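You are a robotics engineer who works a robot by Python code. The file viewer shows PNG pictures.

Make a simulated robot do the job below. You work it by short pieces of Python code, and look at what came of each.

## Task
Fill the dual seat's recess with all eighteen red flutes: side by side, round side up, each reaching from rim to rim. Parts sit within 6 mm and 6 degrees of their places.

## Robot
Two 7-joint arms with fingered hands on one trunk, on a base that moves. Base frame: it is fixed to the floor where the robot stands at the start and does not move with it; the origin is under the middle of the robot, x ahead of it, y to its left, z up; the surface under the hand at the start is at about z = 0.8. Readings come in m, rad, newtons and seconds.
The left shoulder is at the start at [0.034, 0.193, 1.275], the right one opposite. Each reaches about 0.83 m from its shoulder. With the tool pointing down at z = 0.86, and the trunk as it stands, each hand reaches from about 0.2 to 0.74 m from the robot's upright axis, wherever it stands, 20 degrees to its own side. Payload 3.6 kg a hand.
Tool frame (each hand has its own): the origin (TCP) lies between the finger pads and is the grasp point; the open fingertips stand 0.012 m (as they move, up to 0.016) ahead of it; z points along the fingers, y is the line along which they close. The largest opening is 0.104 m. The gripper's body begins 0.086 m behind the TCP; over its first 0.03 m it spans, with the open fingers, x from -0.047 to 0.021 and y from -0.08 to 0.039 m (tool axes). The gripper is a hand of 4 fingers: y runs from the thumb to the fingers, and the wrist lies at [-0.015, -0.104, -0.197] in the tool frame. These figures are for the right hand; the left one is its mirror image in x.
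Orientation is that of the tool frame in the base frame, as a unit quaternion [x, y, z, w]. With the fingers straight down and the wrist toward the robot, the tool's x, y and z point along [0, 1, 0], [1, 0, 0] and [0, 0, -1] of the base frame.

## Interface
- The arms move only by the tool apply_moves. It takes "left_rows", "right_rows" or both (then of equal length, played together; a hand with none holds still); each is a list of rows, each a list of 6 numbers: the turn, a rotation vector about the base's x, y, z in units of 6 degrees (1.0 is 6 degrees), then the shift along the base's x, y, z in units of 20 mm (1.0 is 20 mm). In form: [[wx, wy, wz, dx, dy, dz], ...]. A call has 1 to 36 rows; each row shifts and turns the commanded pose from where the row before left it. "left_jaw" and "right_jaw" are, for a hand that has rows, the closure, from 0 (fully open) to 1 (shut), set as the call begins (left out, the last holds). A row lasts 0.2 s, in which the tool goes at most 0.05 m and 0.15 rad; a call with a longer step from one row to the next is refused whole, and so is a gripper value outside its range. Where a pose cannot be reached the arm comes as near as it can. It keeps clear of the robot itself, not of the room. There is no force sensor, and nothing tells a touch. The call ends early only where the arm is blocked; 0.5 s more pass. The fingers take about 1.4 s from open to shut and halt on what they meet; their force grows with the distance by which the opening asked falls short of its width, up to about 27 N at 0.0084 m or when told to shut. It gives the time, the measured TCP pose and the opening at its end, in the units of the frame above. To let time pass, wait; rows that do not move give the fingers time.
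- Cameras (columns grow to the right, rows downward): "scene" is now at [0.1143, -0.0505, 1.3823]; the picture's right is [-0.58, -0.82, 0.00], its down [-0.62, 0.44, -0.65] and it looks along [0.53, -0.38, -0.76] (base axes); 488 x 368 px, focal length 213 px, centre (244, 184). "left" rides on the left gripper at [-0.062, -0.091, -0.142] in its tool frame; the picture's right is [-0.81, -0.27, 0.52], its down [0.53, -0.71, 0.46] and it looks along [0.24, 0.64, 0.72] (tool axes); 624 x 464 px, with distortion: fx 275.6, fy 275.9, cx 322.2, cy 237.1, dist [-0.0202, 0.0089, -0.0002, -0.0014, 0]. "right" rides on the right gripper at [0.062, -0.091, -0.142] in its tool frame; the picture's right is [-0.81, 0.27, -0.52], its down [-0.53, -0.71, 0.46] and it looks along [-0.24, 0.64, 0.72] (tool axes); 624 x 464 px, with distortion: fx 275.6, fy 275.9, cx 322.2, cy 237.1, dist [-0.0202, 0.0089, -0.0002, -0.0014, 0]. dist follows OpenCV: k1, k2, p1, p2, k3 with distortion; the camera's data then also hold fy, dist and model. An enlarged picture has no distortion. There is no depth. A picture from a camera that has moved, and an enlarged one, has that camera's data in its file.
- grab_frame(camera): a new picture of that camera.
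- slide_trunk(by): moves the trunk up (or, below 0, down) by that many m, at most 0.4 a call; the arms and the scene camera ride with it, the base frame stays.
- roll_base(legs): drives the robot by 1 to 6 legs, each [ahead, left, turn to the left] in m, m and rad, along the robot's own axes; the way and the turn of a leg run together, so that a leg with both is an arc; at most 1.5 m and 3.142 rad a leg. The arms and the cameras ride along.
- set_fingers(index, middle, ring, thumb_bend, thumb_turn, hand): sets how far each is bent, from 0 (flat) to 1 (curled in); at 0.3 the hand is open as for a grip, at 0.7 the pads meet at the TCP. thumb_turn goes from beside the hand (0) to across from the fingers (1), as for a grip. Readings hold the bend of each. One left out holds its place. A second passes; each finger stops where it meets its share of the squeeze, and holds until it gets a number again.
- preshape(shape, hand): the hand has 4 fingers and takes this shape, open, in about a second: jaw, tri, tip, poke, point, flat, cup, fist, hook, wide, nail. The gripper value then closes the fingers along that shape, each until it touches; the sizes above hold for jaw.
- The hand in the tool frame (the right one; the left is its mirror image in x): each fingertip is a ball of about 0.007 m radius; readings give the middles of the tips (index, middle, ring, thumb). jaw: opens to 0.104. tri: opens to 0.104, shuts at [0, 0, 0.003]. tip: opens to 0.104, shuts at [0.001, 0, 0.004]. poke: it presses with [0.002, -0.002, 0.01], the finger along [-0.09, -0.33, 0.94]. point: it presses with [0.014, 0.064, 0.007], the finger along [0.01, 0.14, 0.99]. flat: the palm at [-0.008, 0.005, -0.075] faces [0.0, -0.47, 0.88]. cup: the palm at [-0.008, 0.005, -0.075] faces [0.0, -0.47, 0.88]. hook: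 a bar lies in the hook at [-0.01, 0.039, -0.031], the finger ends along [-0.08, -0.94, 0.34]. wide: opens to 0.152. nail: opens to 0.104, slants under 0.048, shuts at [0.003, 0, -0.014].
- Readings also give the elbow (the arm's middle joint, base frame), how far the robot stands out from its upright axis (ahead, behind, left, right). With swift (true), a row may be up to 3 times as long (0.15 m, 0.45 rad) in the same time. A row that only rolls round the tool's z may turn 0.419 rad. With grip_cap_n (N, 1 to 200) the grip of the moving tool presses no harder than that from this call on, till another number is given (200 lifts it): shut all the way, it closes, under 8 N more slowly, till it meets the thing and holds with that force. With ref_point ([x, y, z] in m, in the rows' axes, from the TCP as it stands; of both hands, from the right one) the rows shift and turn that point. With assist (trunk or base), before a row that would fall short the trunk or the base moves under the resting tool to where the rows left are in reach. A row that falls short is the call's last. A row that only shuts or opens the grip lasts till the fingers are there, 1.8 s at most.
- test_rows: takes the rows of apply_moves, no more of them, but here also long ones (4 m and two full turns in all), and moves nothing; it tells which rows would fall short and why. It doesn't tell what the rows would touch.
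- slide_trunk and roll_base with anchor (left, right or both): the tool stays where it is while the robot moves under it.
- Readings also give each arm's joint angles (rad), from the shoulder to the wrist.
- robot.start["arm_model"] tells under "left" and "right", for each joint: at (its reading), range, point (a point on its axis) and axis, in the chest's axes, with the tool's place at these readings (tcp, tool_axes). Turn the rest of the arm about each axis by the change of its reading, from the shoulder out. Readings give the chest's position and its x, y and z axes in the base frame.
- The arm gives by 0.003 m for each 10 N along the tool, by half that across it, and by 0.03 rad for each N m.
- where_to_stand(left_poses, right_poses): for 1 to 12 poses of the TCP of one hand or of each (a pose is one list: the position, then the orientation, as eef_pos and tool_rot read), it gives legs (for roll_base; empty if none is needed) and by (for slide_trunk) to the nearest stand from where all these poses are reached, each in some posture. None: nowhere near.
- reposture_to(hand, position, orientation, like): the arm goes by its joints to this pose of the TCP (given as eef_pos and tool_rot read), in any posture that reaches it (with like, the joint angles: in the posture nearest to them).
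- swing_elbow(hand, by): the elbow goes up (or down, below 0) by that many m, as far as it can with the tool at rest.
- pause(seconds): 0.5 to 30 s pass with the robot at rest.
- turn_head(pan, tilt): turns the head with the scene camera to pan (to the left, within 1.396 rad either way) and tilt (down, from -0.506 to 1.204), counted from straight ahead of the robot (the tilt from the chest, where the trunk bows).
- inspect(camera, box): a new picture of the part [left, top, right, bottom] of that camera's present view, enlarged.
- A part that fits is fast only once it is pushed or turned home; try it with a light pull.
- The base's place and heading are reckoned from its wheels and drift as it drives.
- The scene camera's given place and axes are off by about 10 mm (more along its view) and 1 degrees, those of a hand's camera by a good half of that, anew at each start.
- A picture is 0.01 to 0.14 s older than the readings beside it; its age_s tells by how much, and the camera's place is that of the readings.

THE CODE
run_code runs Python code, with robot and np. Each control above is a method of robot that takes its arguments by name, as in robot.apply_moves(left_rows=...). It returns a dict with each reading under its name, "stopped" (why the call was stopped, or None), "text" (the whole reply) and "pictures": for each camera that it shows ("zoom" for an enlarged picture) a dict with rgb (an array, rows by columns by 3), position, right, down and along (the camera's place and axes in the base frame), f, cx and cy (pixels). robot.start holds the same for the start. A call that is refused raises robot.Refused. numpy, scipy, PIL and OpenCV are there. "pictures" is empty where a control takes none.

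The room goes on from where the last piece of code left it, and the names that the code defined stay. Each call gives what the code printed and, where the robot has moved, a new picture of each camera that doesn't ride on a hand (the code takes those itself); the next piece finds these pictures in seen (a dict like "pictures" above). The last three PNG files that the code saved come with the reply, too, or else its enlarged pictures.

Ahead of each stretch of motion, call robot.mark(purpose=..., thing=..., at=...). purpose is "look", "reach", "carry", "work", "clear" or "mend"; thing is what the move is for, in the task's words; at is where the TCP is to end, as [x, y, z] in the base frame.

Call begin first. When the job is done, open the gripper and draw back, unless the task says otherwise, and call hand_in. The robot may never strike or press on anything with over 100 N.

Request:
begin()

```text
The code runs in /workdir/runs/start0.
time: 0.0
left_eef_pos: [0.5778, -0.0497, 1.112]
left_tool_rot: [0.707, 0.707, 0.001, 0.0]
left_opening: 0.1035
left_shape: jaw
left_bend: [0.3, 0.3, 0.3, 0.3, 0.97]
left_fingertips: [[-0.0066, 0.0582, 0.0032], [0.0104, 0.0589, 0.0042], [0.0282, 0.0605, 0.0006], [0.0006, -0.0588, 0.0014]]
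left_joint angles: [1.777, 0.182, -1.367, 1.408, 0.874, -1.504, 1.176]
left_elbow: [0.3471, 0.2217, 1.2607]
right_eef_pos: [0.2923, -0.4224, 1.0723]
right_tool_rot: [0.707, 0.707, -0.001, 0.0]
right_opening: 0.1038
right_shape: jaw
right_bend: [0.3, 0.3, 0.3, 0.3, 0.97]
right_fingertips: [[0.0063, 0.0572, 0.0032], [-0.0117, 0.0586, 0.0047], [-0.0285, 0.0586, 0.0005], [-0.0003, -0.0591, 0.0021]]
right_joint angles: [0.635, 2.344, -0.988, 2.34, 1.4, -0.147, 0.572]
right_elbow: [-0.0227, -0.4347, 1.4713]
trunk travel left (down, up): [-0.498, 0.038]
robot x, y, heading: [0.0009, -0.0006, -0.0]
stands out: [0.653, 0.26, 0.288, 0.532]
chest position: [0.0155, -0.0006, 1.2809]
chest axes: [[0.9631, 0.0, -0.2693], [0.0, 1.0, 0.0], [0.2693, 0.0, 0.9631]]
head pan, tilt: [-0.616, 0.862]
at 0 s; pictures: scene
```

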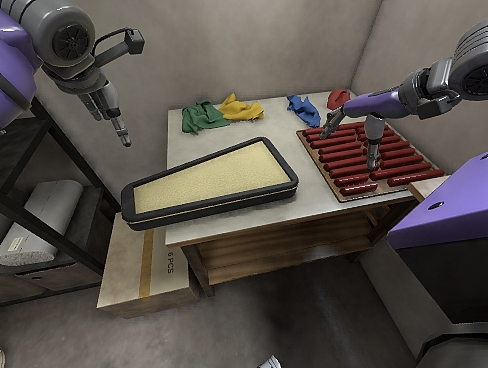

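```python
from PIL import Image
import cv2
s=robot.start
print(s.keys())
print(s['text'] if 'text' in s else '')
print({k:(v if k!='rgb' else v.shape) for k,v in s['pictures']['scene'].items()})
print(s['arm_model'])
z1=robot.inspect(camera='scene',box=[110,120,310,250])
z2=robot.inspect(camera='scene',box=[285,100,455,220])
print(z1['text'])
for z in (z1,z2): print({k:(v if k!='rgb' else v.shape) for k,v in z['pictures']['zoom'].items()})
```

```text
dict_keys(['stopped', 'text', 'time', 'left_eef_pos', 'left_tool_rot', 'left_opening', 'left_shape', 'left_bend', 'left_fingertips', 'left_joint angles', 'left_elbow', 'right_eef_pos', 'right_tool_rot', 'right_opening', 'right_shape', 'right_bend', 'right_fingertips', 'right_joint angles', 'right_elbow', 'trunk travel left (down, up)', 'robot x, y, heading', 'stands out', 'chest position', 'chest axes', 'head pan, tilt', 'pictures', 'arm_model'])
time: 0.0
left_eef_pos: [0.5778, -0.0497, 1.112]
left_tool_rot: [0.707, 0.707, 0.001, 0.0]
left_opening: 0.1035
left_shape: jaw
left_bend: [0.3, 0.3, 0.3, 0.3, 0.97]
left_fingertips: [[-0.0066, 0.0582, 0.0032], [0.0104, 0.0589, 0.0042], [0.0282, 0.0605, 0.0006], [0.0006, -0.0588, 0.0014]]
left_joint angles: [1.777, 0.182, -1.367, 1.408, 0.874, -1.504, 1.176]
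left_elbow: [0.3471, 0.2217, 1.2607]
right_eef_pos: [0.2923, -0.4224, 1.0723]
right_tool_rot: [0.707, 0.707, -0.001, 0.0]
right_opening: 0.1038
right_shape: jaw
right_bend: [0.3, 0.3, 0.3, 0.3, 0.97]
right_fingertips: [[0.0063, 0.0572, 0.0032], [-0.0117, 0.0586, 0.0047], [-0.0285, 0.0586, 0.0005], [-0.0003, -0.0591, 0.0021]]
right_joint angles: [0.635, 2.344, -0.988, 2.34, 1.4, -0.147, 0.572]
right_elbow: [-0.0227, -0.4347, 1.4713]
trunk travel left (down, up): [-0.498, 0.038]
robot x, y, heading: [0.0009, -0.0006, -0.0]
stands out: [0.653, 0.26, 0.288, 0.532]
chest position: [0.0155, -0.0006, 1.2809]
chest axes: [[0.9631, 0.0, -0.2693], [0.0, 1.0, 0.0], [0.2693, 0.0, 0.9631]]
head pan, tilt: [-0.616, 0.862]
{'position': array([ 0.1143, -0.0505,  1.3823]), 'right': array([-0.5785, -0.8157,  0.    ]), 'down': array([-0.6198,  0.4395, -0.6501]), 'along': array([ 0.5303, -0.3761, -0.7598]), 'f': 213.3, 'cx': 244.0, 'cy': 184.0, 'age_s': 0.028, 'rgb': (368, 488, 3)}
{'left': {'at': [1.77762, 0.18134, -1.36712, 1.40761, 0.87458, -1.50395, 1.1767], 'range': [[-1.15192, 2.96706], [-0.40143, 2.56563], [-2.56563, 2.56563], [0.03491, 2.51327], [-2.86234, 2.86234], [-2.00713, 2.00713], [-3.00197, 3.00197]], 'point': [[0.02, 0.1246, 0.0], [0.02, 0.1926, 0.0], [0.1101, 0.2095, 0.0189], [0.3242, 0.2208, 0.0698], [0.3776, 0.1457, 0.0989], [0.4336, -0.0347, 0.1505], [0.4773, -0.0347, 0.1171]], 'axis': [[0.0, -1.0, 0.0], [-0.2053, 0.0, 0.9787], [-0.9626, -0.1804, -0.202], [0.2368, -0.1989, -0.951], [-0.286, 0.9212, -0.2639], [-0.5606, -0.3842, -0.7336], [-0.7945, -0.0002, 0.6073]], 'slides': [False, False, False, False, False, False, False], 'tcp': [0.5873, -0.0497, -0.0113], 'tool_axes': [[-0.0003, 1.0, 0.0], [0.9631, 0.0003, 0.2691], [0.2691, 0.0001, -0.9631]]}, 'right': {'at': [0.63513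, 2.34433, -0.98751, 2.34049, 1.40045, -0.14731, 0.5716], 'range': [[-1.15192, 2.96706], [-0.40143, 2.56563], [-2.56563, 2.56563], [0.03491, 2.51327], [-2.86234, 2.86234], [-2.00713, 2.00713], [-3.00197, 3.00197]], 'point': [[0.02, -0.1246, 0.0], [0.02, -0.1926, 0.0], [-0.0188, -0.2596, 0.0526], [-0.0861, -0.4328, 0.171], [0.0008, -0.4524, 0.1334], [0.1695, -0.4369, 0.0351], [0.2132, -0.4369, 0.0017]], 'axis': [[0.0, -1.0, 0.0], [-0.805, 0.0, -0.5933], [-0.4145, -0.7155, 0.5624], [0.4381, 0.3848, 0.8124], [0.8613, 0.0791, -0.502], [0.328, -0.8411, 0.4301], [0.7949, -0.0003, -0.6067]], 'slides': [False, False, False, False, False, False, False], 'tcp': [0.3233, -0.4219, -0.1267], 'tool_axes': [[0.0003, 1.0, 0.0], [0.9629, -0.0003, 0.2697], [0.2697, -0.0001, -0.9629]]}}
2.44 times; it has an f, cx and cy of its own
{'position': array([ 0.1143, -0.0505,  1.3823]), 'right': array([-0.5785, -0.8157,  0.    ]), 'down': array([-0.6198,  0.4395, -0.6501]), 'along': array([ 0.5303, -0.3761, -0.7598]), 'f': 520.5, 'cx': 327.0, 'cy': 181.6, 'age_s': 0.028, 'rgb': (368, 488, 3)}
{'position': array([ 0.1143, -0.0505,  1.3823]), 'right': array([-0.5785, -0.8157,  0.    ]), 'down': array([-0.6198,  0.4395, -0.6501]), 'along': array([ 0.5303, -0.3761, -0.7598]), 'f': 612.4, 'cx': -117.7, 'cy': 252.9, 'age_s': 0.028, 'rgb': (368, 488, 3)}
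at 0 s; pictures: 002_zoom.png, 003_zoom.png
```

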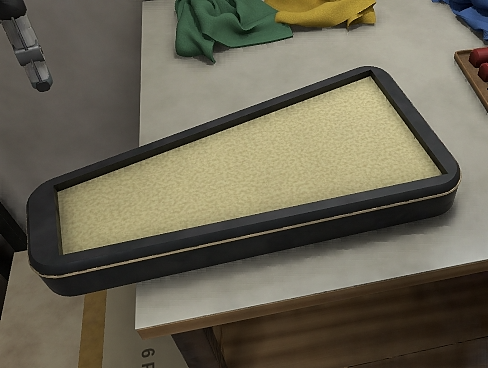

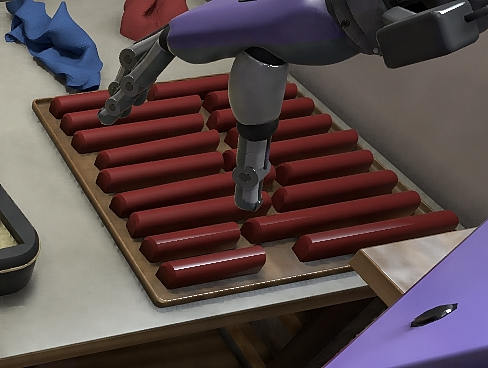

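```python
def save(p,name,scale=1):
    im=Image.fromarray(p['rgb'])
    if scale!=1: im=im.resize((int(im.width*scale),int(im.height*scale)),Image.LANCZOS)
    im.save(name)
def info(p): return {k:(v if k!='rgb' else v.shape) for k,v in p.items()}
r=robot.grab_frame(camera='right'); R0=r['pictures']['right']
l=robot.grab_frame(camera='left'); L0=l['pictures']['left']
S0=robot.grab_frame(camera='scene')['pictures']['scene']
print(info(R0)); print(info(L0))
save(R0,'r0.png',2); save(L0,'l0.png',2); save(S0,'s0.png',2.5)
```

```text
{'position': array([ 0.2033, -0.3597,  1.2131]), 'right': array([ 0.2762, -0.8103,  0.5168]), 'down': array([-0.7138, -0.533 , -0.4542]), 'along': array([ 0.6435, -0.2435, -0.7256]), 'f': 275.6, 'cx': 322.2, 'cy': 237.1, 'fy': 275.9, 'dist': array([-0.0202,  0.0089, -0.0002, -0.0014,  0.    ]), 'model': 'radial', 'age_s': 0.017, 'rgb': (464, 624, 3)}
{'position': array([ 0.4848, -0.1126,  1.252 ]), 'right': array([-0.2742, -0.8102, -0.518 ]), 'down': array([-0.7133,  0.5326, -0.4555]), 'along': array([ 0.6449,  0.2447, -0.724 ]), 'f': 275.6, 'cx': 322.2, 'cy': 237.1, 'fy': 275.9, 'dist': array([-0.0202,  0.0089, -0.0002, -0.0014,  0.    ]), 'model': 'radial', 'age_s': 0.04, 'rgb': (464, 624, 3)}
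at 0 s; pictures: r0.png, l0.png, s0.png
```

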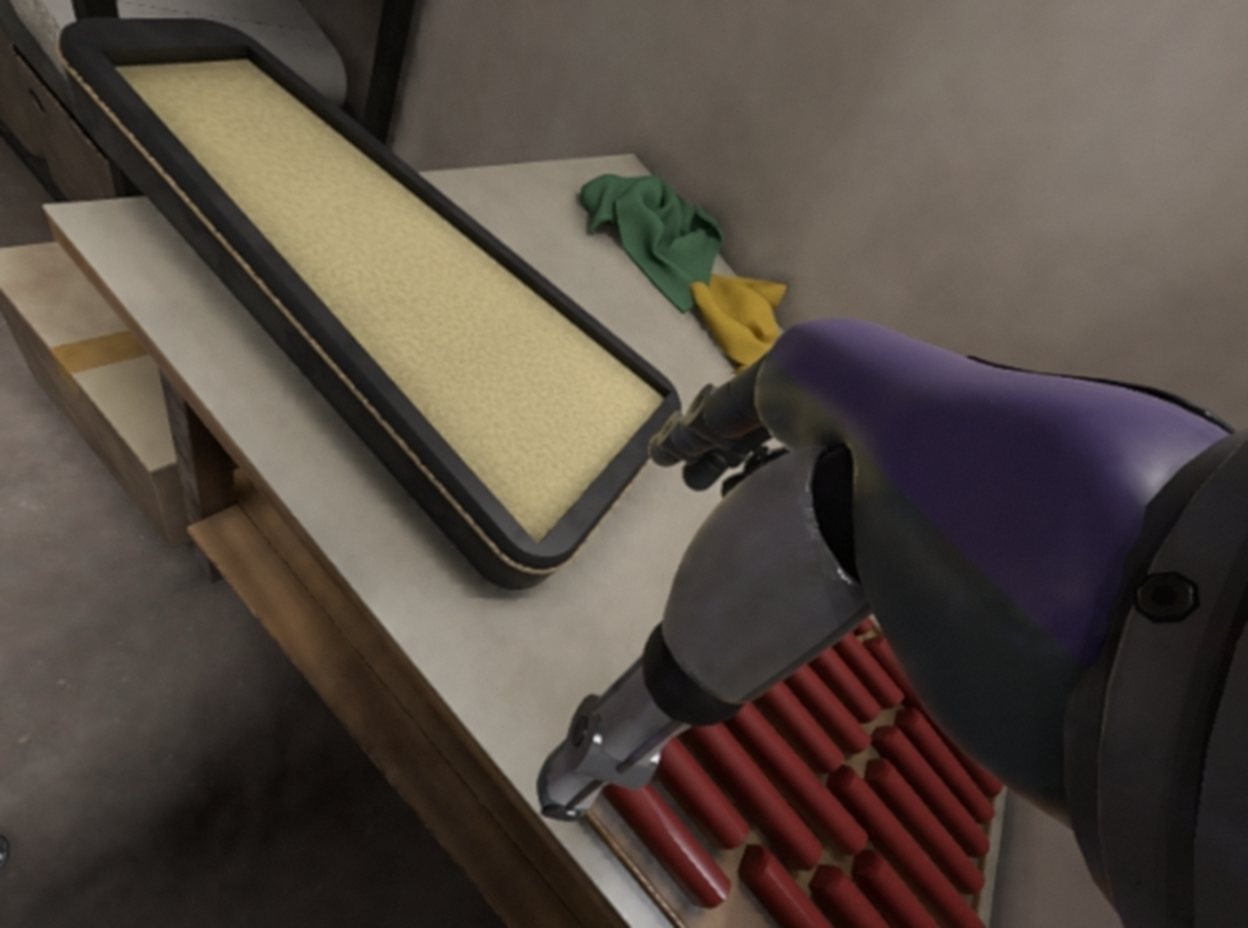

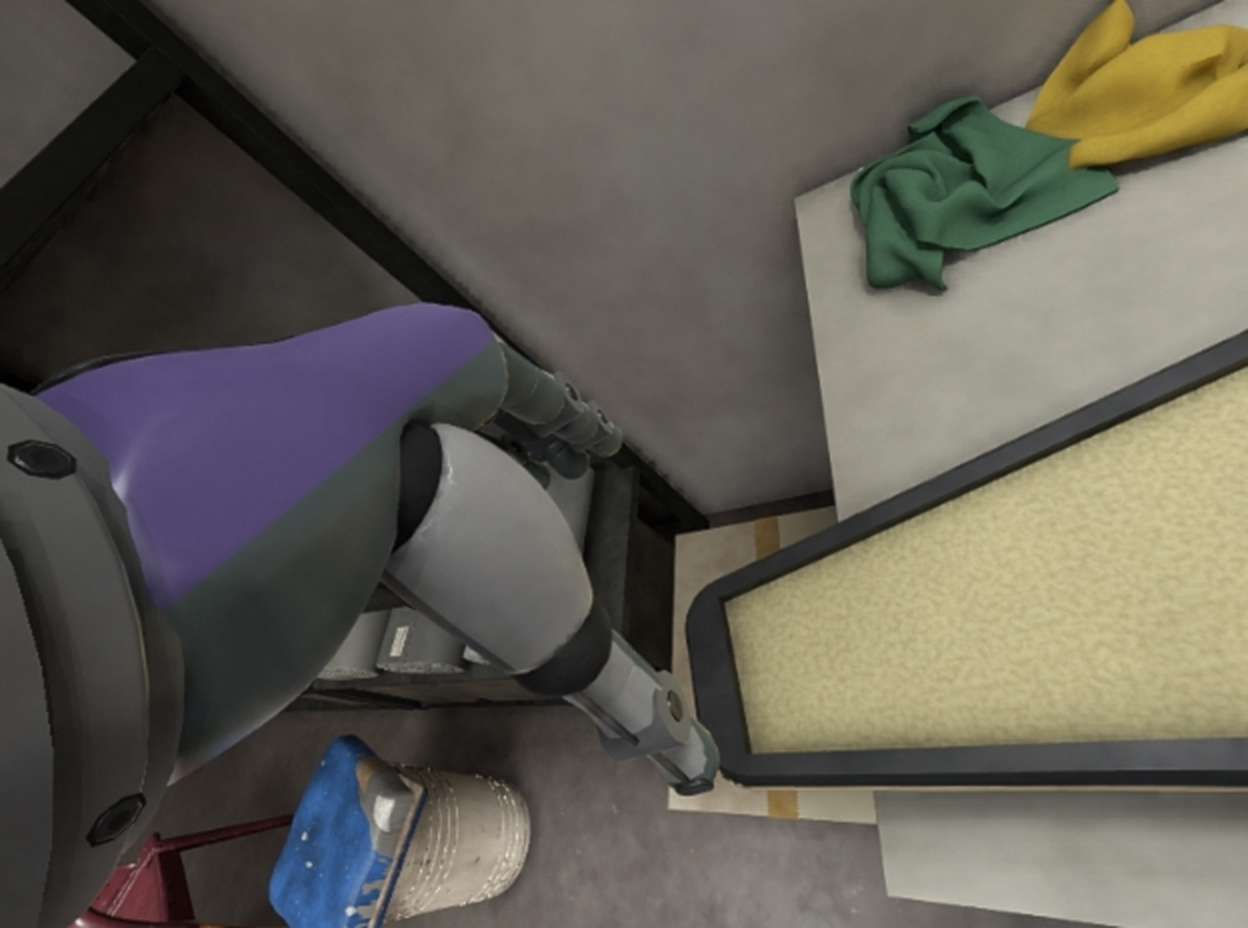

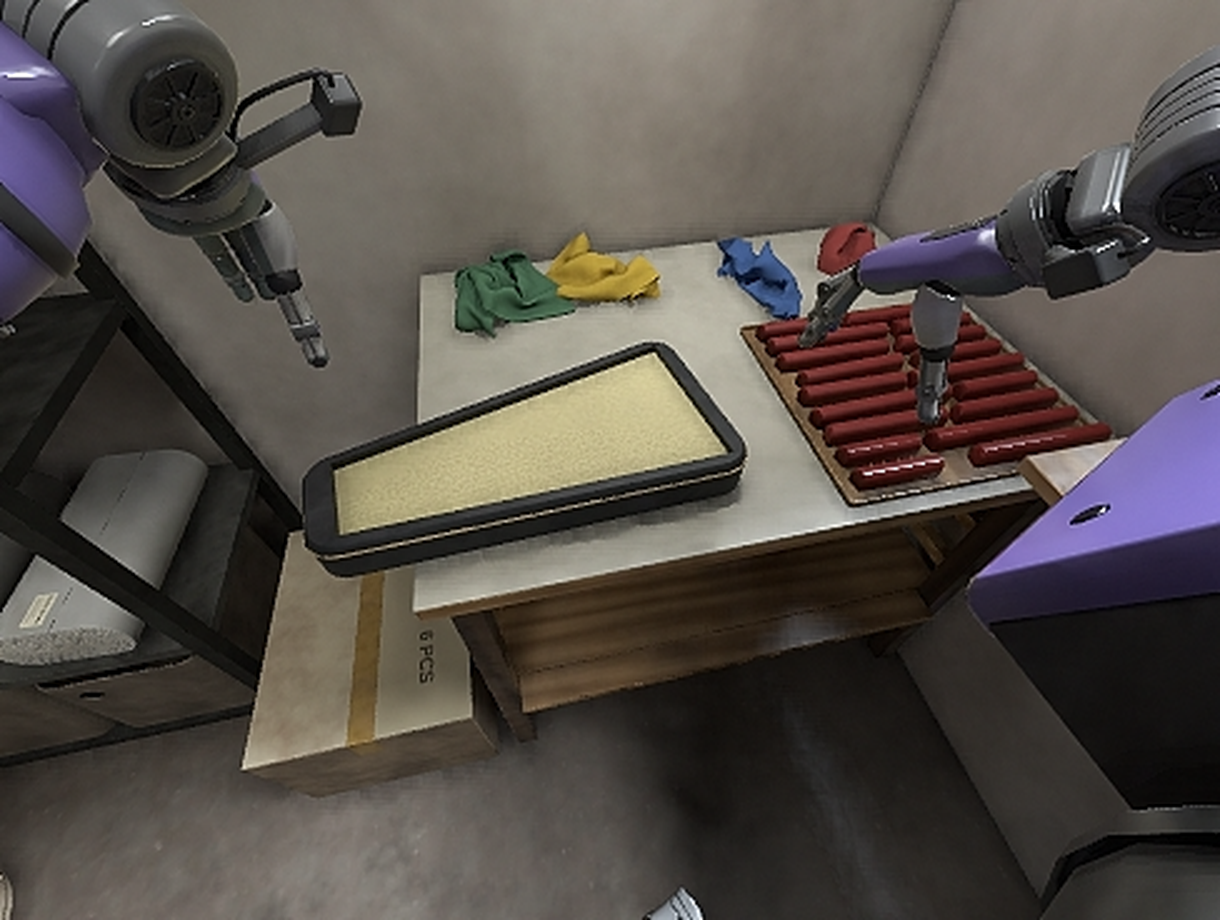

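```python
from scipy.spatial.transform import Rotation as Rot
from scipy.optimize import least_squares
def ray(p,u,v):
    f=p['f']; fy=p.get('fy',f)
    if p.get('dist') is not None and np.any(p['dist']):
        K=np.array([[f,0,p['cx']],[0,fy,p['cy']],[0,0,1.]])
        x,y=cv2.undistortPoints(np.array([[[u,v]]],float),K,np.array(p['dist'],float))[0,0]
    else: x,y=(u-p['cx'])/f,(v-p['cy'])/fy
    d=p['right']*x+p['down']*y+p['along']
    return d/np.linalg.norm(d)
def proj(p,X):
    X=np.atleast_2d(np.array(X,float))-p['position']
    z=X@p['along']; x=X@p['right']/z; y=X@p['down']/z
    if p.get('dist') is not None:
        k1,k2,p1,p2,k3=p['dist']; r2=x*x+y*y; c=1+k1*r2+k2*r2**2+k3*r2**3
        x,y=x*c+2*p1*x*y+p2*(r2+2*x*x), y*c+p1*(r2+2*y*y)+2*p2*x*y
    return np.stack([p['f']*x+p['cx'],p.get('fy',p['f'])*y+p['cy']],1)
def onz(p,u,v,z):
    d=ray(p,u,v); return p['position']+d*(z-p['position'][2])/d[2]
def tri(obs):
    A=np.zeros((3,3)); b=np.zeros(3)
    for p,u,v in obs:
        d=ray(p,u,v); M=np.eye(3)-np.outer(d,d); A+=M; b+=M@p['position']
    X=np.linalg.solve(A,b)
    return X,[np.linalg.norm(np.cross(ray(p,u,v),X-p['position'])) for p,u,v in obs]
np.set_printoptions(precision=4,suppress=True)
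# coarse triangulation
pts={'table far-left':[(S0,420/2.5,275/2.5),(R0,636/2,154/2),(L0,796/2,199/2)],
'table near-left':[(S0,415/2.5,611/2.5),(R0,45/2,205/2),(L0,887/2,895/2)],
'floor narrow far':[(S0,334/2.5,470/2.5),(R0,248/2,60/2),(L0,726/2,601/2)],
'floor narrow near':[(S0,339/2.5,535/2.5),(R0,117/2,67/2),(L0,751/2,752/2)],
'wide far':[(S0,655/2.5,352/2.5),(R0,665/2,397/2)],
'wide near':[(S0,729/2.5,452/2.5),(R0,538/2,541/2)]}
for k,o in pts.items(): print(k,*tri(o))
for n,(u,v) in {'tray NL':(850,503),'tray FL':(741,327),'table FR':(880,222),'table edge':(1030,490),'wood corner':(1020,461),'flute end':(1110,430)}.items(): print(n,onz(S0,u/2.5,v/2.5,0.8))
```

```text
table far-left [ 1.1242 -0.2924  0.8102] [np.float64(0.01176904835597201), np.float64(0.005363566930499283), np.float64(0.008997043613018974)]
table near-left [ 0.4701 -0.0148  0.7999] [np.float64(0.008719229814260562), np.float64(0.0038916213590235427), np.float64(0.006250286716180196)]
floor narrow far [ 0.6722 -0.0084  0.8569] [np.float64(0.0051863523441813665), np.float64(0.004131424922929856), np.float64(0.005027077733135795)]
floor narrow near [0.5694 0.0155 0.8579] [np.float64(0.004235713074650022), np.float64(0.001163292121822877), np.float64(0.004815019910248842)]
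wide far [ 0.5773 -0.4588  0.8985] [np.float64(0.0033690107430555225), np.float64(0.003369010743055515)]
wide near [ 0.3794 -0.4131  0.9017] [np.float64(0.0018047998728431634), np.float64(0.001804799872843131)]
tray NL [ 0.272  -0.5579  0.8   ]
tray FL [ 0.6431 -0.719   0.8   ]
table FR [ 0.7516 -1.2721  0.8   ]
table edge [ 0.1434 -0.7772  0.8   ]
wood corner [ 0.1788 -0.8175  0.8   ]
flute end [ 0.1326 -0.989   0.8   ]
at 0 s; pictures: none, as the robot has not moved
```

```python
def zoom(cam,box,name=None,scale=2):
    p=robot.inspect(camera=cam,box=[int(b) for b in box])['pictures']['zoom']
    if name: save(p,name,scale)
    return p
za=zoom('scene',[325,150,406,211],'a.png',2.5)
zb=zoom('right',[340,380,450,464],'b.png',2)
zc=zoom('scene',[380,140,461,201],'c.png',2.5)
```

```text
at 0 s; pictures: a.png, b.png, c.png
```

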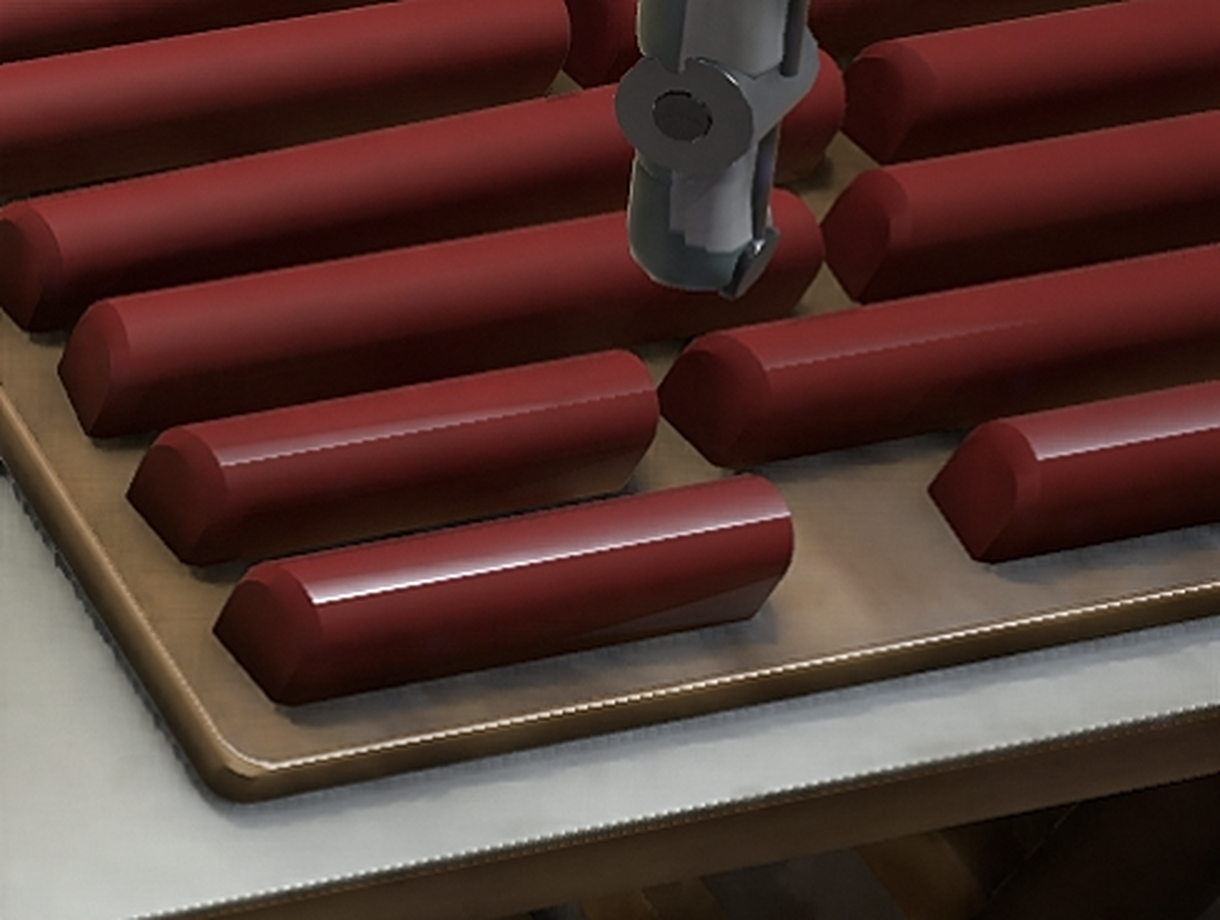

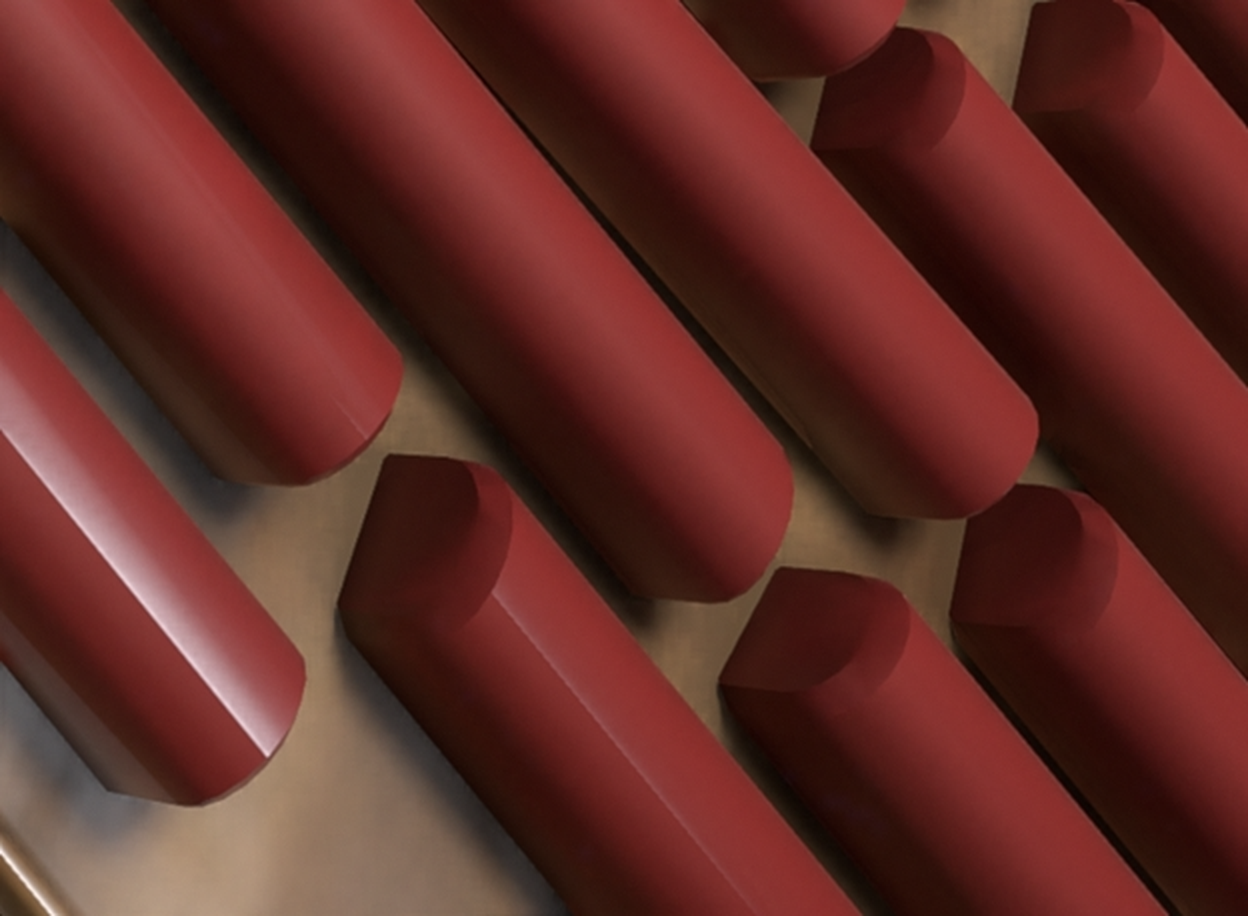

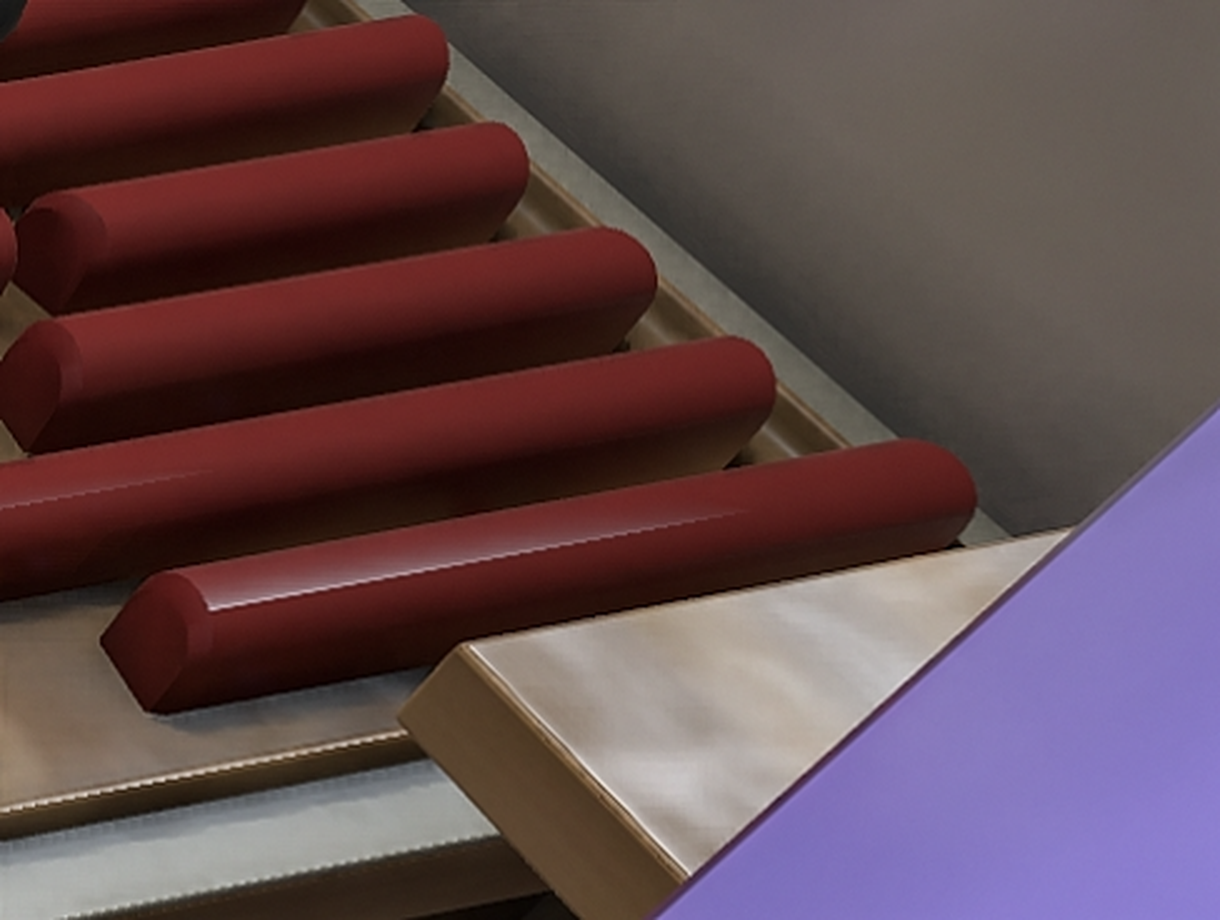

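```python
# first keep sharp views of everything from the start pose (no motion)
def mosaic(cam,box,k=4):
    """high-res undistorted picture assembled from enlarged tiles"""
    W,H=(488,368) if cam=='scene' else (624,464)
    tw,th=W/k,H/k
    x0,y0,x1,y1=box
    nx=int(np.ceil((x1-x0)/(tw*0.92))); ny=int(np.ceil((y1-y0)/(th*0.92)))
    xs=np.linspace(x0,max(x0,x1-tw),nx); ys=np.linspace(y0,max(y0,y1-th),ny)
    tiles=[]
    for y in ys:
        for x in xs:
            x=min(x,W-tw); y=min(y,H-th)
            tiles.append(robot.inspect(camera=cam,box=[int(x),int(y),int(x)+int(tw),int(y)+int(th)])['pictures']['zoom'])
    f=tiles[0]['f']
    umin=min(-t['cx']*f/t['f'] for t in tiles); vmin=min(-t['cy']*f/t['f'] for t in tiles)
    umax=max((W-t['cx'])*f/t['f'] for t in tiles); vmax=max((H-t['cy'])*f/t['f'] for t in tiles)
    OW,OH=int(umax-umin),int(vmax-vmin)
    acc=np.zeros((OH,OW,3),np.float32); wsum=np.zeros((OH,OW),np.float32)
    wy=np.minimum(np.arange(H)+1,H-np.arange(H)); wx=np.minimum(np.arange(W)+1,W-np.arange(W))
    w=(np.minimum(np.minimum.outer(wy,wx),20)**2).astype(np.float32)
    for t in tiles:
        a=f/t['f']; M=np.array([[a,0,-t['cx']*a-umin],[0,a,-t['cy']*a-vmin]])
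        ww=cv2.warpAffine(w,M,(OW,OH))
        acc+=cv2.warpAffine(t['rgb'].astype(np.float32),M,(OW,OH),borderMode=cv2.BORDER_REPLICATE)*ww[...,None]; wsum+=ww
    p={k_:tiles[0][k_] for k_ in ('position','right','down','along')}
    p.update(f=f,cx=-umin,cy=-vmin,rgb=(acc/np.maximum(wsum,1e-6)[...,None]).clip(0,255).astype(np.uint8),cam=cam)
    return p
import time
t0=time.time()
SA=mosaic('scene',[110,80,460,255],4); print(time.time()-t0,info(SA))
RA=mosaic('right',[10,0,400,310],3); RA2=mosaic('right',[280,300,520,464],4); LA=mosaic('left',[320,60,624,464],3)
print(time.time()-t0)
save(SA,'SA.png'); save(RA,'RA.png'); save(LA,'LA.png')
print(robot.grab_frame(camera='scene')['text'])
```

```text
6.193115711212158 {'position': array([ 0.1143, -0.0505,  1.3823]), 'right': array([-0.5785, -0.8157,  0.    ]), 'down': array([-0.6198,  0.4395, -0.6501]), 'along': array([ 0.5303, -0.3761, -0.7598]), 'f': 853.3, 'cx': 536.0, 'cy': 416.0, 'rgb': (700, 1400, 3), 'cam': 'scene'}
21.061558961868286
taken
at 0 s; pictures: SA.png, RA.png, LA.png
```

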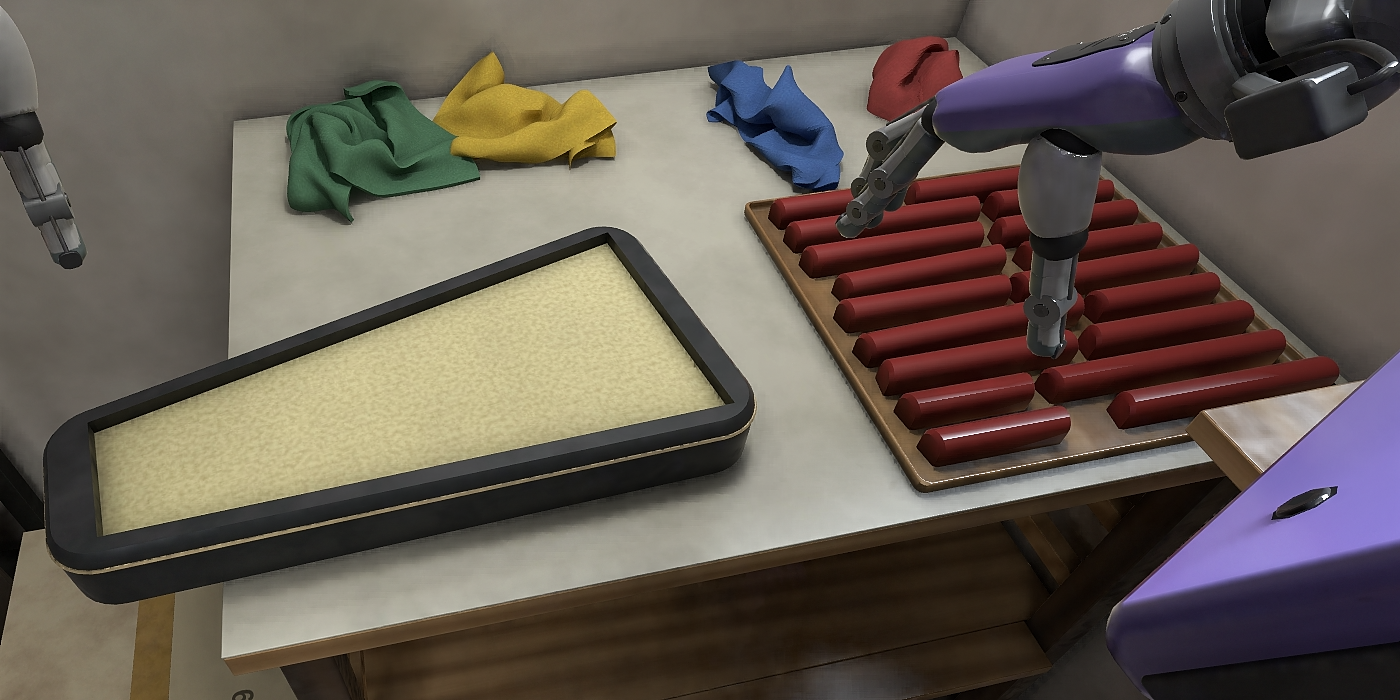

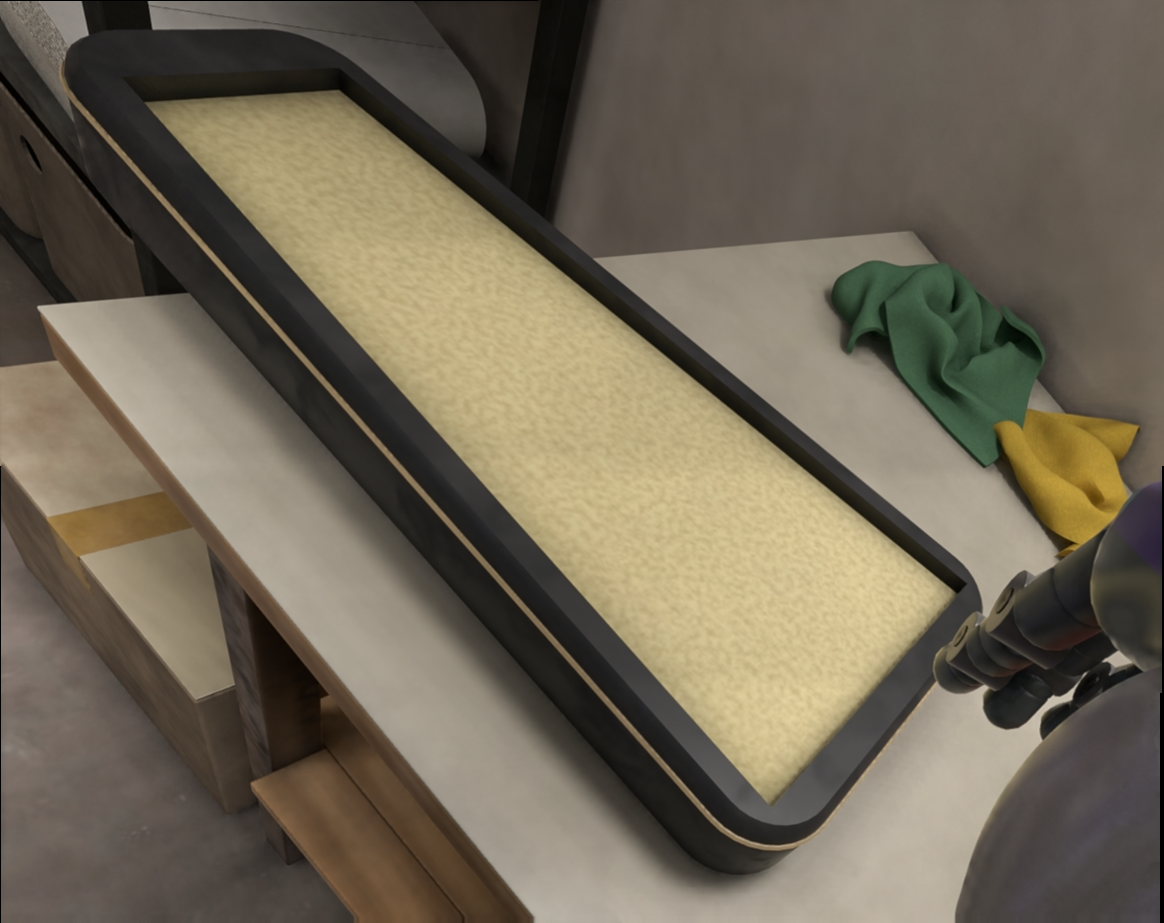

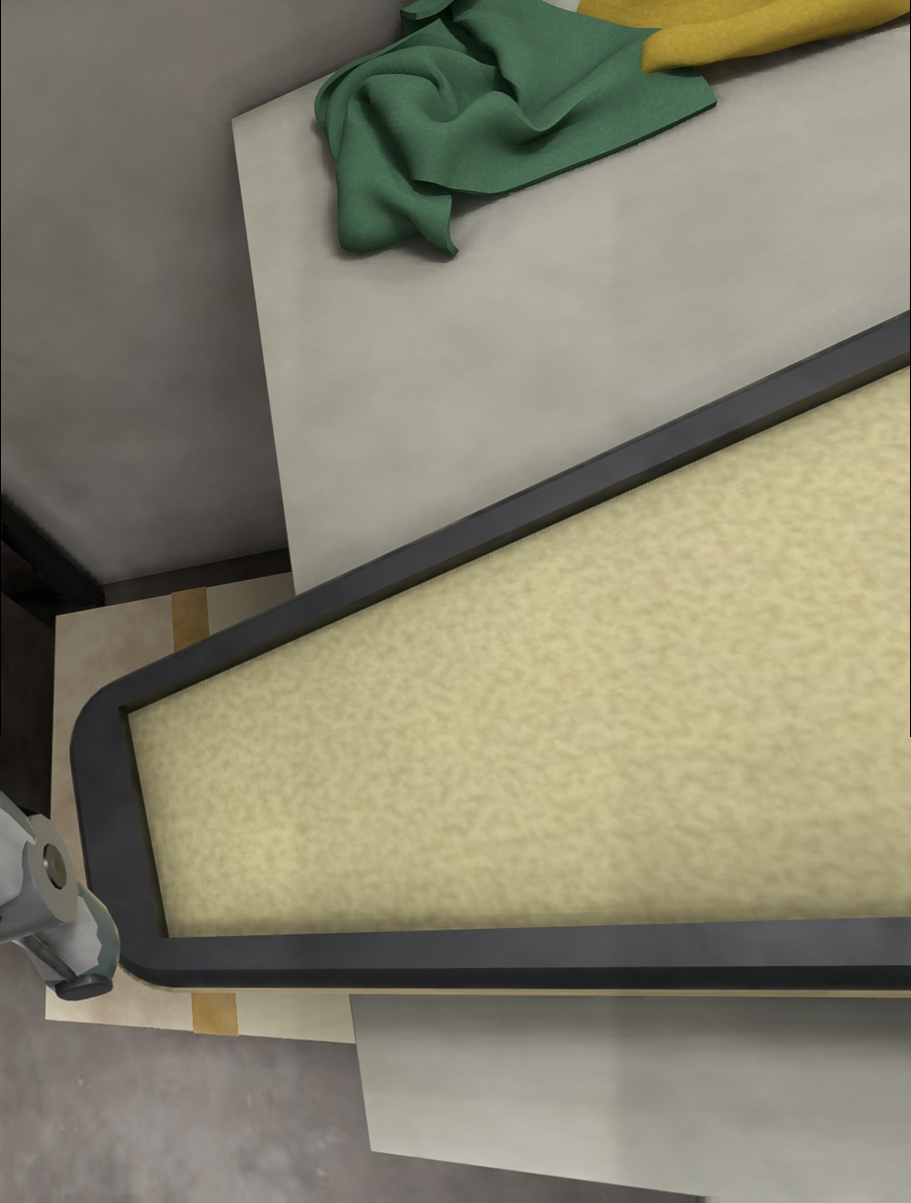

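```python
from PIL import ImageDraw
def crops(items,name,half=20,sc=7,cols=5,gamma=0.6):
    n=len(items); rows=(n+cols-1)//cols; S=2*half*sc
    out=Image.new('RGB',(cols*(S+4),rows*(S+4)),'white')
    for i,(p,u,v) in enumerate(items):
        M=np.array([[sc,0,-(u-half)*sc+(sc-1)/2-0],[0,sc,-(v-half)*sc+(sc-1)/2]],float)
        M[:,2]=[S/2-u*sc,S/2-v*sc]
        c=cv2.warpAffine(p['rgb'],M,(S,S),flags=cv2.INTER_CUBIC)
        c=(255*(c/255.)**gamma).astype(np.uint8)
        im=Image.fromarray(c); d=ImageDraw.Draw(im)
        for a,b in (((-14,0),(-4,0)),((4,0),(14,0)),((0,-14),(0,-4)),((0,4),(0,14))):
            d.line([S/2+a[0],S/2+a[1],S/2+b[0],S/2+b[1]],fill=(0,255,255))
        d.text((3,3),f'{i}: {u:.1f},{v:.1f}',fill=(255,0,255))
        out.paste(im,((i%cols)*(S+4),(i//cols)*(S+4)))
    out.save(name)
itS=[(SA,233,121),(SA,222,659),(SA,88,422),(SA,95,432),(SA,97,537),(SA,608,232),(SA,607,243),(SA,735,403),(SA,479,179),(SA,349,221)]
itR=[(RA,912,231),(RA,38,307),(RA,339,67),(RA,340,90),(RA,121,78),(RA,968,583),(RA,955,591),(RA,770,806),(RA,984,466),(RA,848,352)]
itL=[(LA,232,120),(LA,371,1150),(LA,119,708),(LA,129,714),(LA,160,938),(LA,717,103),(LA,455,254)]
crops(itS,'a.png');crops(itR,'b.png');crops(itL,'c.png')
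```

```text
at 0 s; pictures: a.png, b.png, c.png
```

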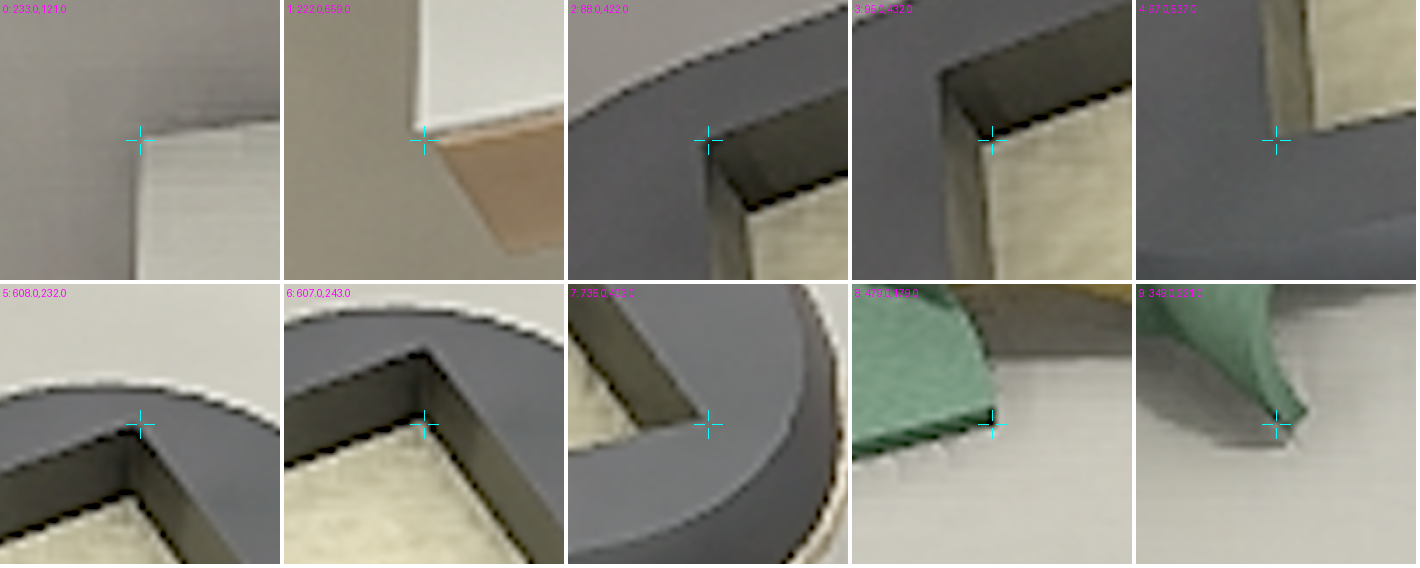

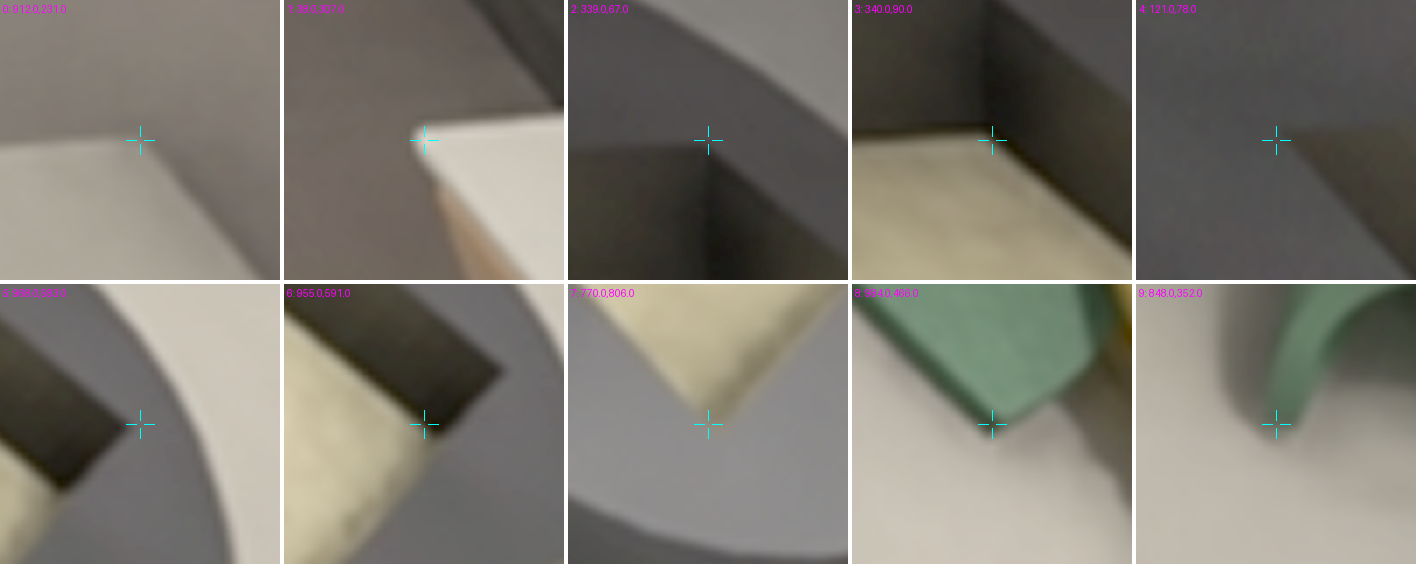

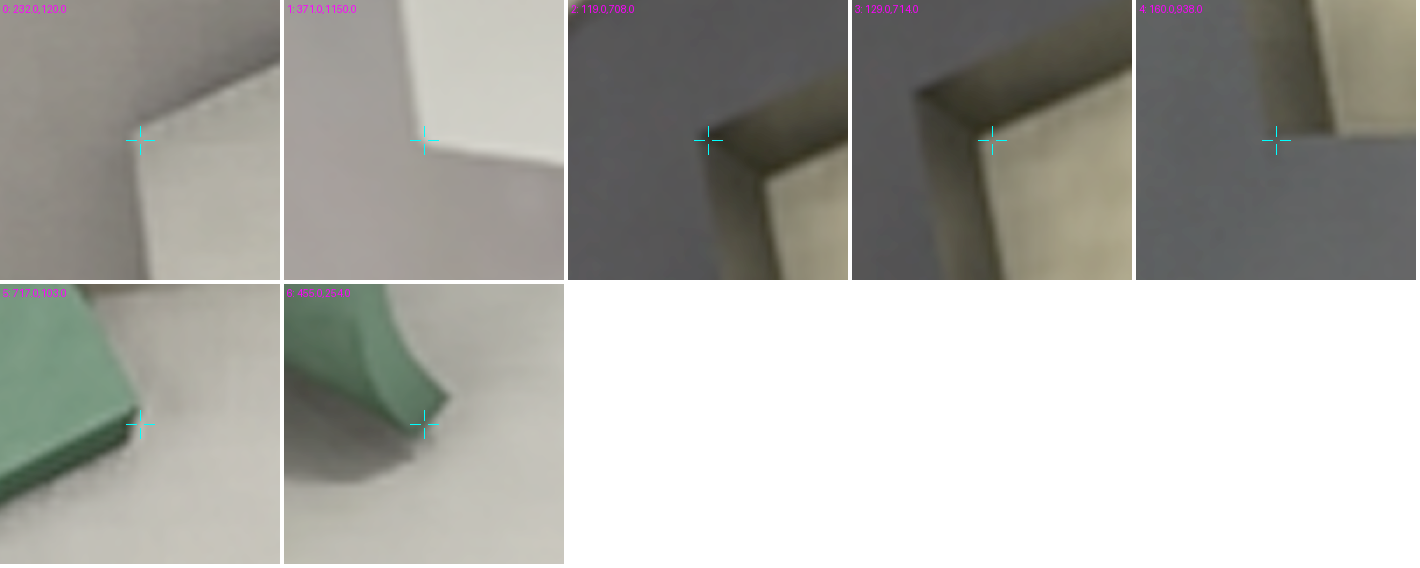

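```python
CAL={'scene':np.zeros(6),'left':np.zeros(6),'right':np.zeros(6)}
def corr(p,cal=None):
    c=(cal or CAL)[p['cam']]
    A=np.stack([p['right'],p['down'],p['along']],1)
    U,_,Vt=np.linalg.svd(A); A=U@Vt
    B=A@Rot.from_rotvec(c[:3]).as_matrix()
    q=dict(p); q.update(position=p['position']+A@c[3:],right=B[:,0],down=B[:,1],along=B[:,2]); return q
OBS={
'tFL':[(SA,232.7,120.6),(RA,912.5,230.6),(LA,231,119)],
'tNL':[(SA,220.8,658),(RA,36.3,305.3),(LA,370.5,1151.3)],
'rNF':[(SA,87.6,422),(RA,339,67.7),(LA,117.7,707.2)],
'fNF':[(SA,93.3,432.3),(RA,339.7,88.8),(LA,126.8,713.3)],
'rNN':[(SA,96.5,537),(RA,122.5,76.7),(LA,159,937.3)],
'rWF':[(SA,607.2,232),(RA,966.2,583.2)],
'rWN':[(SA,734.5,402),(RA,770,806.3)],
'fWF':[(SA,606.8,241.6)],
'cl1':[(SA,479.2,176.7),(RA,985,464.7),(LA,716.6,100.4)],
}
def bundle(OBS,extra=None,verbose=True):
    keys=[k for k in OBS if len(OBS[k])>1]; cams=['scene','left','right']
    X0=np.array([tri([(corr(p),u,v) for p,u,v in OBS[k]])[0] for k in keys])
    def unpack(x): return {c:x[6*i:6*i+6] for i,c in enumerate(cams)},dict(zip(keys,x[18:].reshape(-1,3)))
    def res(x):
        cal,P=unpack(x); r=[]
        cache={}
        for k in keys:
            for p,u,v in OBS[k]:
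                if id(p) not in cache: cache[id(p)]=corr(p,cal)
                r+=list((proj(cache[id(p)],P[k])[0]-[u,v])/p['f']*850/0.8)
        for c in cams:
            k=1 if c=='scene' else .55
            r+=list(cal[c][:3]/(0.012*k))+list(cal[c][3:]/(np.array([.006,.006,.01])*k))
        if extra: r+=list(extra(cal,P))
        return np.array(r)
    sol=least_squares(res,np.r_[np.concatenate([CAL[c] for c in cams]),X0.ravel()],x_scale=0.01)
    cal,P=unpack(sol.x)
    if verbose:
        print('cost',sol.cost); 
        sd=np.sqrt(np.diag(np.linalg.inv(sol.jac.T@sol.jac)))
        for i,c in enumerate(cams): print(c,cal[c],'sd',sd[6*i:6*i+6])
        for i,k in enumerate(keys): print(k,P[k],'sd',sd[18+3*i:21+3*i],[np.round(proj(corr(p,cal),P[k])[0]-[u,v],1).tolist() for p,u,v in OBS[k]])
    return cal,P
def ex(cal,P): return [(P['tFL'][2]-P['tNL'][2])/.0005,(P['rNF'][2]-P['rNN'][2])/.0005,(P['rWF'][2]-P['rWN'][2])/.0005]
cal,P=bundle(OBS,ex); CAL.update(cal)
for a,b in (('rNF','rNN'),('rWF','rWN'),('rNF','rWF'),('rNN','rWN'),('rNF','fNF')): print(a,b,np.linalg.norm(P[a]-P[b]))
```

```text
cost 5.313885863679667
scene [-0.0036 -0.0133  0.0009 -0.0091  0.0038  0.0164] sd [0.0037 0.0048 0.0044 0.0033 0.0033 0.0047]
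left [-0.0024  0.0006  0.0042 -0.0004  0.0005 -0.0034] sd [0.0036 0.0051 0.0042 0.0029 0.0027 0.0041]
right [ 0.0012  0.0023 -0.0024  0.0023  0.0012 -0.0023] sd [0.0035 0.0045 0.0043 0.0026 0.003  0.0036]
tFL [ 1.1421 -0.2874  0.7984] sd [0.0137 0.0046 0.0072] [[0.2, -0.0], [-0.0, 0.0], [-0.1, 0.0]]
tNL [ 0.4709 -0.0085  0.7984] sd [0.0041 0.0041 0.0072] [[-0.1, -0.1], [0.1, 0.0], [-0.1, 0.1]]
rNF [ 0.6773 -0.0004  0.8627] sd [0.0063 0.0043 0.0065] [[-0.3, 0.4], [0.2, -0.1], [0.2, -0.0]]
fNF [ 0.6779 -0.0002  0.8501] sd [0.0064 0.0043 0.0067] [[0.1, 0.1], [-0.1, -0.0], [0.0, -0.1]]
rNN [0.5677 0.0245 0.8626] sd [0.005  0.0044 0.0065] [[0.2, -0.3], [-0.2, 0.0], [-0.1, -0.1]]
rWF [ 0.6298 -0.4751  0.8621] sd [0.0064 0.0046 0.0064] [[0.3, -0.0], [-0.0, -0.2]]
rWN [ 0.4026 -0.4236  0.8622] sd [0.0038 0.0038 0.0064] [[-0.3, 0.1], [0.1, 0.1]]
cl1 [ 0.854  -0.4686  0.8033] sd [0.0089 0.0051 0.007 ] [[-0.2, -0.1], [-0.0, 0.1], [0.0, 0.0]]
rNF rNN 0.11242946983014618
rWF rWN 0.23296734203469338
rNF rWF 0.47706896712896135
rNN rWN 0.4776156095783393
rNF fNF 0.012600777044348973
at 0 s; pictures: none, as the robot has not moved
```

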